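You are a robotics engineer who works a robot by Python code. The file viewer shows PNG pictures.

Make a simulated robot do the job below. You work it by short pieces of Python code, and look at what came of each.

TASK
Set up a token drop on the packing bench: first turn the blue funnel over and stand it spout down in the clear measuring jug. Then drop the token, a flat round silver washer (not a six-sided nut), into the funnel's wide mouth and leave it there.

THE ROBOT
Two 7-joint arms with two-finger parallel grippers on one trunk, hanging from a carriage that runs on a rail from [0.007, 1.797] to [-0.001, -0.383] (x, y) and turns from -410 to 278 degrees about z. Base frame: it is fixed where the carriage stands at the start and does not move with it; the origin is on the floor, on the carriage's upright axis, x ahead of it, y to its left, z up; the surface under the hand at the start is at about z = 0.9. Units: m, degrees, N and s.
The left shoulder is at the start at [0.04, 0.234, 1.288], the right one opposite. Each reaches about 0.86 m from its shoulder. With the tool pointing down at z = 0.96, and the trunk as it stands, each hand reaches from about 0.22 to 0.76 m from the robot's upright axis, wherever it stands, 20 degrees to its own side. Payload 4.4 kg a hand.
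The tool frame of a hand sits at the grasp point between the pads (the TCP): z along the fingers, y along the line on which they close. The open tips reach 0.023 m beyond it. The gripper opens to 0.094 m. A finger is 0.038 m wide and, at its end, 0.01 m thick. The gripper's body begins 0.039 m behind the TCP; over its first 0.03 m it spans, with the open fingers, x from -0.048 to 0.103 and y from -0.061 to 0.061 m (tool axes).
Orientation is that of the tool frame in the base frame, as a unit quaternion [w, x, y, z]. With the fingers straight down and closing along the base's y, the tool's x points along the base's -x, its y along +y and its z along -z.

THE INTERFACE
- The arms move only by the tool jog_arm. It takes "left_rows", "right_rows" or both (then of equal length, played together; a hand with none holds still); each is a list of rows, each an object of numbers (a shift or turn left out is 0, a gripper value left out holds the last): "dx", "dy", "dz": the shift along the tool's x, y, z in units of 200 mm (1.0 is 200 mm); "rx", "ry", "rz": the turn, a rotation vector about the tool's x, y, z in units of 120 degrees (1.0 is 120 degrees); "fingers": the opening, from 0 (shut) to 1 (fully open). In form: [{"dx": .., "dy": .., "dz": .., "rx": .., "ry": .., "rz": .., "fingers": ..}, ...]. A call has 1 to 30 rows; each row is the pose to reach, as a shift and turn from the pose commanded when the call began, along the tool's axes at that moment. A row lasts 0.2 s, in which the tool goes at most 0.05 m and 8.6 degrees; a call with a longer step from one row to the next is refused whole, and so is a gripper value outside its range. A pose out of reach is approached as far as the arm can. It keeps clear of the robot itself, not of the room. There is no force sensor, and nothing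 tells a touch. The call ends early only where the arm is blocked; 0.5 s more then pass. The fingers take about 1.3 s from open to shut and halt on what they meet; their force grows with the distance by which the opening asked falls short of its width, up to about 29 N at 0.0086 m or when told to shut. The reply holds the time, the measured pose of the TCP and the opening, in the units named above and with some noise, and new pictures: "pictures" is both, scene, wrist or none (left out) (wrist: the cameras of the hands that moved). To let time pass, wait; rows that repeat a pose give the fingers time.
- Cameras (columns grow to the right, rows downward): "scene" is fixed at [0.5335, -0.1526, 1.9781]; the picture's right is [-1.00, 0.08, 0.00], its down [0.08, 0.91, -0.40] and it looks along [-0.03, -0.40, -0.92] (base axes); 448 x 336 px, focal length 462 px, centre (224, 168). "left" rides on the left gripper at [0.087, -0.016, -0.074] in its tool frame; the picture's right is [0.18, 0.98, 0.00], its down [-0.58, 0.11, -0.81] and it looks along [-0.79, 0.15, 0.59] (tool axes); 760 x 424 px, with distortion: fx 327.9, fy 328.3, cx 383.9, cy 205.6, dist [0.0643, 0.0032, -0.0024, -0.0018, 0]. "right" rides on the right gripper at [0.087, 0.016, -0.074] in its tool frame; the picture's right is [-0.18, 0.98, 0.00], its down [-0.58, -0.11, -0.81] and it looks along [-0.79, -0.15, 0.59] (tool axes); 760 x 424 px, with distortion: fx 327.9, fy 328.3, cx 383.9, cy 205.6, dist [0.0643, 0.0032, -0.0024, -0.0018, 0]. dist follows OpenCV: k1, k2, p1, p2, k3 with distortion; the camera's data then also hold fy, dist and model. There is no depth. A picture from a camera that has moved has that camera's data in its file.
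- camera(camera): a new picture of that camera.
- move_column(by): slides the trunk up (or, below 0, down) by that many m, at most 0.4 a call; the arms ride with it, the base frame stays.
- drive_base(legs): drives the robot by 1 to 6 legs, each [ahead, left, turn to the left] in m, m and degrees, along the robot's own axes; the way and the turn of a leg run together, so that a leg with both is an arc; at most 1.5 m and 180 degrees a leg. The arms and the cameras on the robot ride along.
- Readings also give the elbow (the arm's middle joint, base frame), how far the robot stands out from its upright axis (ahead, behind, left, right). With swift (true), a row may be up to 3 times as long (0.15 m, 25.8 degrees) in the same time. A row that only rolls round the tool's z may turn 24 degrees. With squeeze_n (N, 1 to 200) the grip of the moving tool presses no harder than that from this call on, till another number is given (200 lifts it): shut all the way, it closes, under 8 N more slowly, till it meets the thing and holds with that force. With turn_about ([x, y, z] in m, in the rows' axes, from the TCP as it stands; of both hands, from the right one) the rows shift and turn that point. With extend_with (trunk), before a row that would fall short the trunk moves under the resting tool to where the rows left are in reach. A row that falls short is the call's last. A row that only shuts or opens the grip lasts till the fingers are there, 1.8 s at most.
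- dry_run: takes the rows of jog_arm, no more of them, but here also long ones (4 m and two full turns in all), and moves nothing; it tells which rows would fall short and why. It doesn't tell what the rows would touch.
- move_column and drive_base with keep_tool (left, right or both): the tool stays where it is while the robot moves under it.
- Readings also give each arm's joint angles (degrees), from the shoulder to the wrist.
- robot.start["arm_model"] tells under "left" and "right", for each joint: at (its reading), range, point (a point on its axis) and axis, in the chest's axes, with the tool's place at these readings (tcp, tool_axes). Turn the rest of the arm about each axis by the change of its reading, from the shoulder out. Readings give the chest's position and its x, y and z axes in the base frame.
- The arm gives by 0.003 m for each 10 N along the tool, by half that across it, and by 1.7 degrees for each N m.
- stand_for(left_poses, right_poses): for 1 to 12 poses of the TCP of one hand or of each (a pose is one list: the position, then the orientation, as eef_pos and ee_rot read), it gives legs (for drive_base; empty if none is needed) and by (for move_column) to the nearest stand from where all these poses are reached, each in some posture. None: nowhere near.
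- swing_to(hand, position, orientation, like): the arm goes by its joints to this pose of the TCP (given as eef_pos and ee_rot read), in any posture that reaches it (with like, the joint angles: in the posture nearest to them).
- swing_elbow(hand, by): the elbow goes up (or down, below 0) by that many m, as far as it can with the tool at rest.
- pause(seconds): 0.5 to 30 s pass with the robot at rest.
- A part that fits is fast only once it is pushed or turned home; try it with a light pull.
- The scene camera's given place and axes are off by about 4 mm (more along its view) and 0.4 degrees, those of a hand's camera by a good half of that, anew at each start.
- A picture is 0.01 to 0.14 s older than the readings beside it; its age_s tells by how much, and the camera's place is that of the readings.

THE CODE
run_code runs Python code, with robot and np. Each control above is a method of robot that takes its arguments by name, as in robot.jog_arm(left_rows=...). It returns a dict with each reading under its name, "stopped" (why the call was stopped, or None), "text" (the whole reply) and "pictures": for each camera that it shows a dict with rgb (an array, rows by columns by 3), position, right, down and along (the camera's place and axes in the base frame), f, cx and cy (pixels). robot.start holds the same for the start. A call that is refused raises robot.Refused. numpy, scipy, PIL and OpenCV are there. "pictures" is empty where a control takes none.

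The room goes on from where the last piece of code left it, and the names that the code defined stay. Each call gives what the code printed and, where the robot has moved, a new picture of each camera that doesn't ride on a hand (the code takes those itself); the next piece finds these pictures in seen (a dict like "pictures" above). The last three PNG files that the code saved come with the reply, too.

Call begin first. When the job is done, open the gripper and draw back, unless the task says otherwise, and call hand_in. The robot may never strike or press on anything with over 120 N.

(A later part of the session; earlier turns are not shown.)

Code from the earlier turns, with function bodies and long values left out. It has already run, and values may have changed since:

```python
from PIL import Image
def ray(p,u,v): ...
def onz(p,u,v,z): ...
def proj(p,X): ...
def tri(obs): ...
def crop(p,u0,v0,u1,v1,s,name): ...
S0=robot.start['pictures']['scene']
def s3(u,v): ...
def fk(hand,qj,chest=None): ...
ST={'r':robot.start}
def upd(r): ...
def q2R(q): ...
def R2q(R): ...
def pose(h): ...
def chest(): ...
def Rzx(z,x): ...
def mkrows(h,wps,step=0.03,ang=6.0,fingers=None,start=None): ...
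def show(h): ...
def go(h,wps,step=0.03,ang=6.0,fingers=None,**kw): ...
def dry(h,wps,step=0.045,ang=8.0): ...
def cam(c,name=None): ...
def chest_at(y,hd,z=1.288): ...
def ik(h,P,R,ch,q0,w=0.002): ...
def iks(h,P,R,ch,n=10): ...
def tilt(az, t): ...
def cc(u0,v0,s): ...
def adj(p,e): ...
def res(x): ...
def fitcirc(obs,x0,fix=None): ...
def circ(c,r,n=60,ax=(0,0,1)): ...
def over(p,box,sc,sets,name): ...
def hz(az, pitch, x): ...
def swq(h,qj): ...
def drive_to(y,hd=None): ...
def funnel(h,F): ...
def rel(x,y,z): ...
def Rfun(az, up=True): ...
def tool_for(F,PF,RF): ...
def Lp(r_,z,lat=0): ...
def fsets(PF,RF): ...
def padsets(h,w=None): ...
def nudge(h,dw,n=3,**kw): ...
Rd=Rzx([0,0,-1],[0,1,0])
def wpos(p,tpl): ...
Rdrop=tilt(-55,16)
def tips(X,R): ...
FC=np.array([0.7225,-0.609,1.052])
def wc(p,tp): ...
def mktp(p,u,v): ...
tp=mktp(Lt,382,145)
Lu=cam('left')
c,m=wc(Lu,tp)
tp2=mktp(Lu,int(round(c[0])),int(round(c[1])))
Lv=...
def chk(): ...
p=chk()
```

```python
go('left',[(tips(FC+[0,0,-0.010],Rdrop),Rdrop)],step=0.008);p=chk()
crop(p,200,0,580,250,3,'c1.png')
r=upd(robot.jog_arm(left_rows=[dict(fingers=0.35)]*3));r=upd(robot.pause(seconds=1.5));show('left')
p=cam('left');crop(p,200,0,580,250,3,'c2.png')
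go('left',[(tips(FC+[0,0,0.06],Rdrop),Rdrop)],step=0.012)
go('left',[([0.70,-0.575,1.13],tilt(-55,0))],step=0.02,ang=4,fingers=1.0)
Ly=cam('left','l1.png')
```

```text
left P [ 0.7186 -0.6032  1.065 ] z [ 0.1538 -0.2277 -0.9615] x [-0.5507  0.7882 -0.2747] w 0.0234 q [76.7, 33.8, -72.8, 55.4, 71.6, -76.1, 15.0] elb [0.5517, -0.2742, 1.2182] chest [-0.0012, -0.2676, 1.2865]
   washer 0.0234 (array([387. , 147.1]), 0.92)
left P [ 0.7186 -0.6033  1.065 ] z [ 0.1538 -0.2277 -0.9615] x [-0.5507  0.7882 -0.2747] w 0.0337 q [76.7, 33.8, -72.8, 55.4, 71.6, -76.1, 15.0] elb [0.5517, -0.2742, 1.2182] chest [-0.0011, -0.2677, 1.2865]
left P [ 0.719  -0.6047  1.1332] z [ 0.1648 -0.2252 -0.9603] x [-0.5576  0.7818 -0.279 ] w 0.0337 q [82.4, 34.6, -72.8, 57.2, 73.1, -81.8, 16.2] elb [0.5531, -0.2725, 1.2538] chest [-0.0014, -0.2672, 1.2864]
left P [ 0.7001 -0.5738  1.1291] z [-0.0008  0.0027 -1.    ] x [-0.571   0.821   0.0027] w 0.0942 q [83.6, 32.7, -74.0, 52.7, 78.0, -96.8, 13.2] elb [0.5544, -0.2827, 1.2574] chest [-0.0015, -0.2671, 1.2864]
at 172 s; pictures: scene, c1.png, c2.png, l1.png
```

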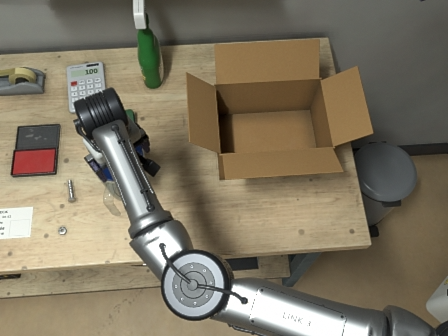

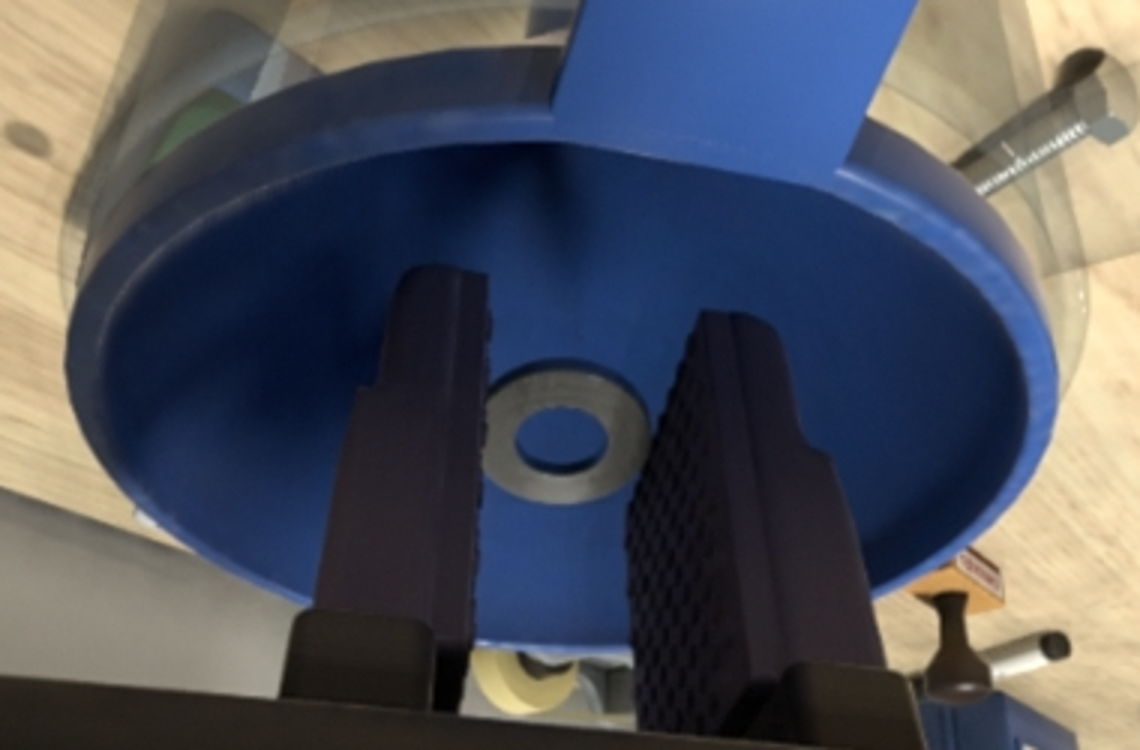

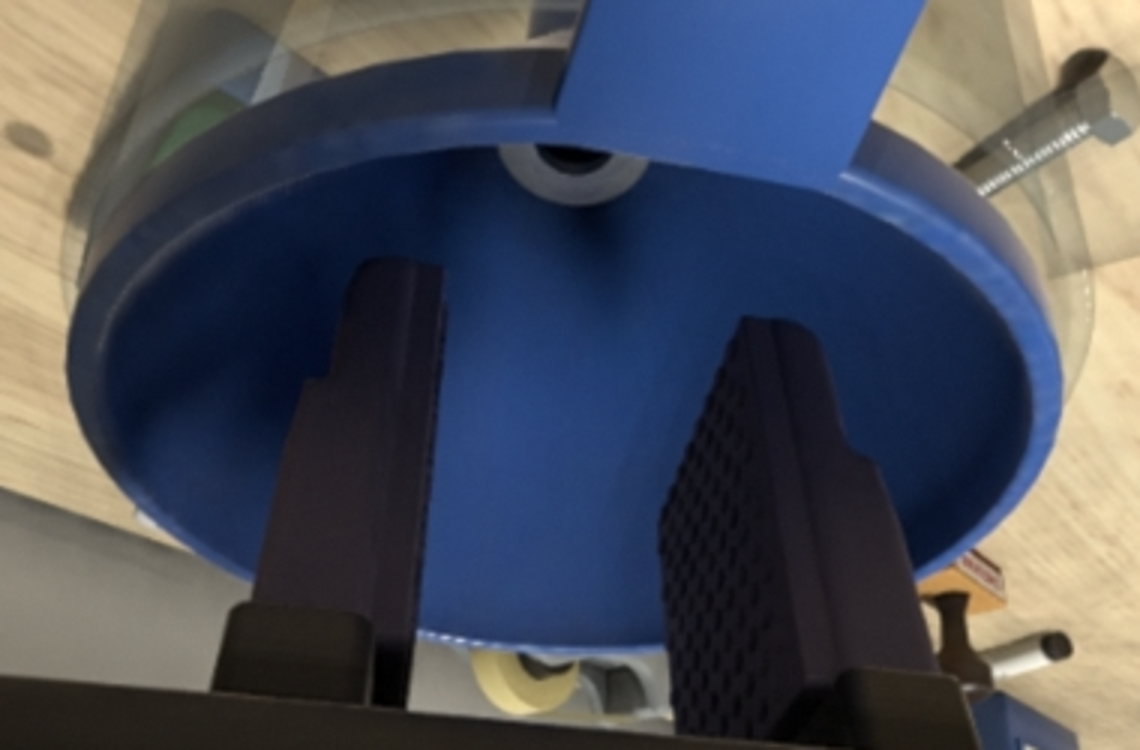

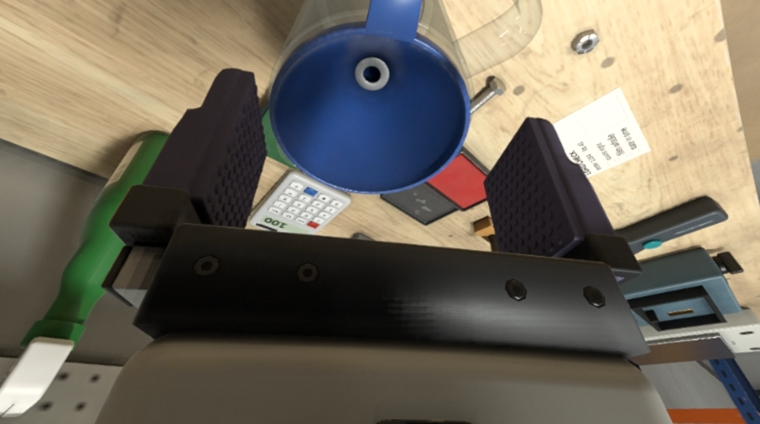

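```python
go('left',[([0.64,-0.48,1.19],tilt(-65,10)),([0.56,-0.30,1.22],tilt(-65,25))],step=0.025,ang=5)
r=upd(robot.pause(seconds=4))
Lz=cam('left','l1.png');Sz=cam('scene')
Image.fromarray(np.hstack([S0['rgb'],Sz['rgb']])).resize((1792,672),Image.LANCZOS).save('c1.png')
crop(Sz,70,110,180,230,8,'c2.png')
```

```text
left P [ 0.5606 -0.3004  1.2211] z [ 0.183  -0.3821 -0.9058] x [-0.385   0.8199 -0.4237] w 0.0942 q [75.4, 91.7, -60.9, 131.4, 89.0, -78.0, 25.9] elb [0.5012, 0.0796, 1.302] chest [-0.0015, -0.2669, 1.2917]
at 179 s; pictures: scene, l1.png, c1.png, c2.png
```

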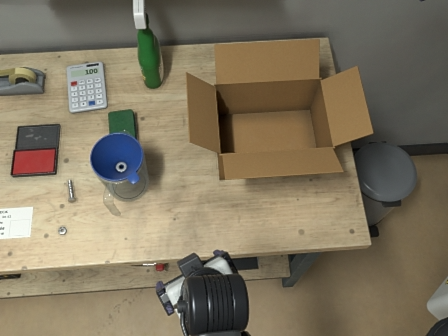

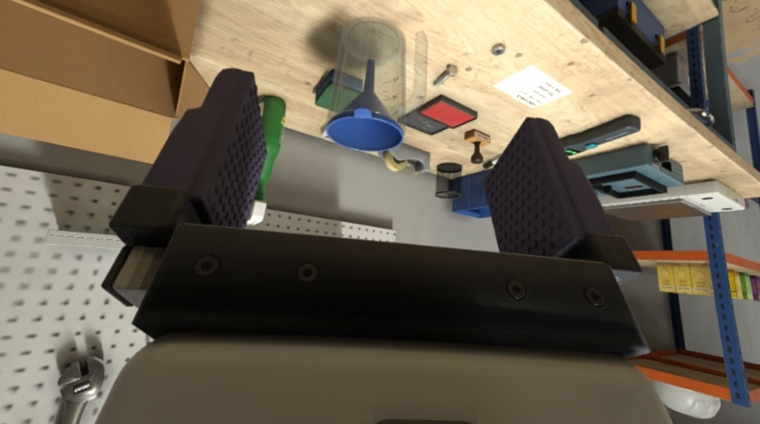

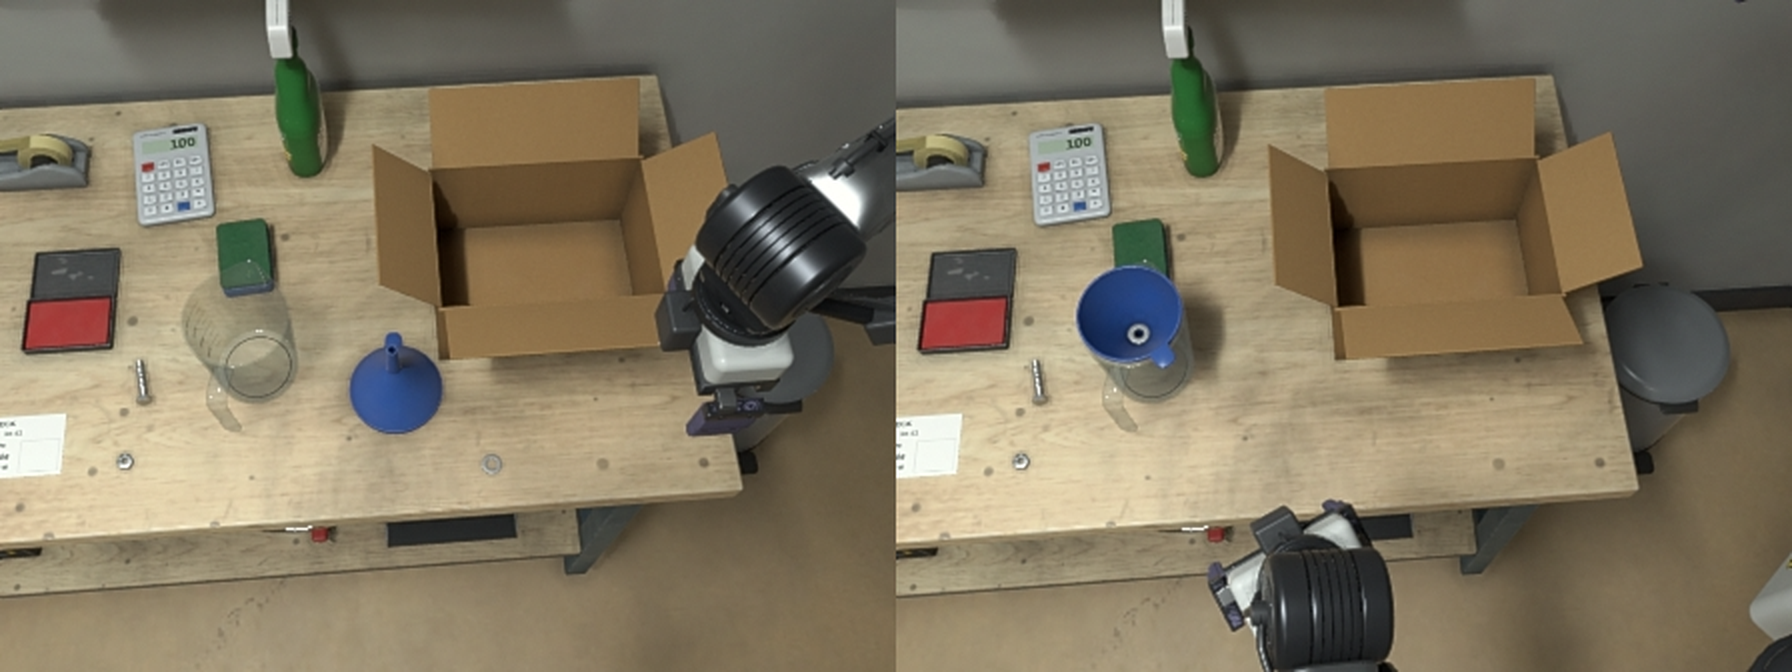

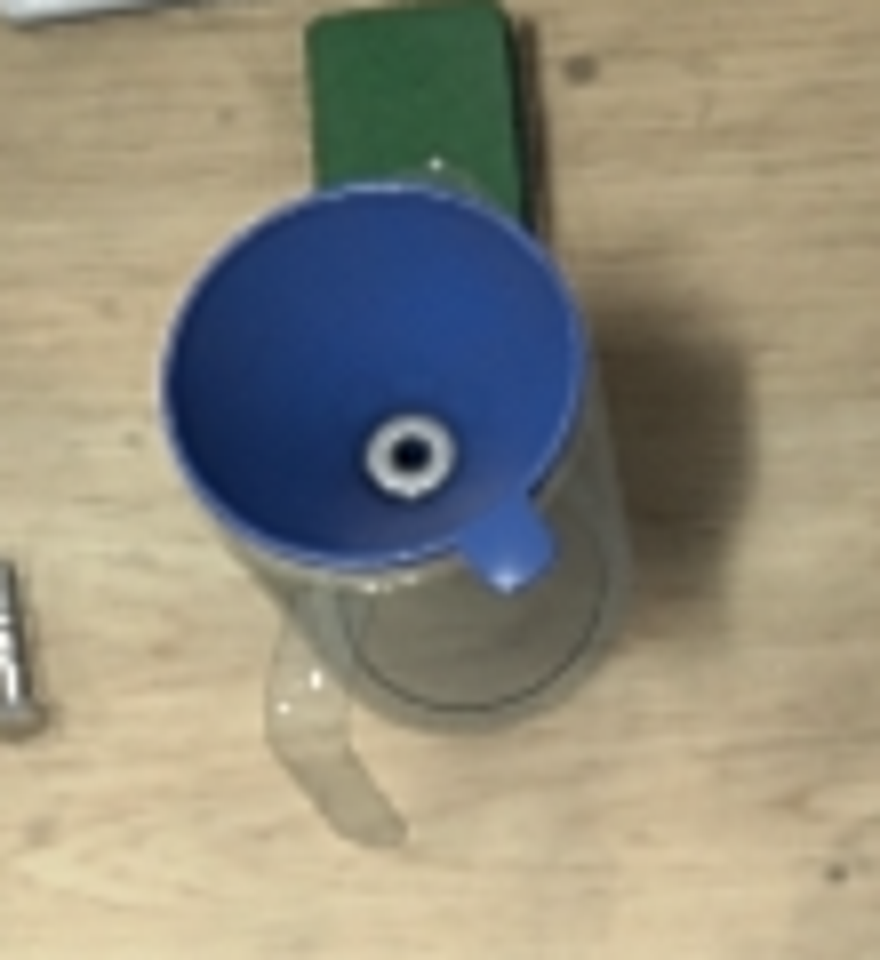

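Request:
hand_in()

```text
Handed in.
```

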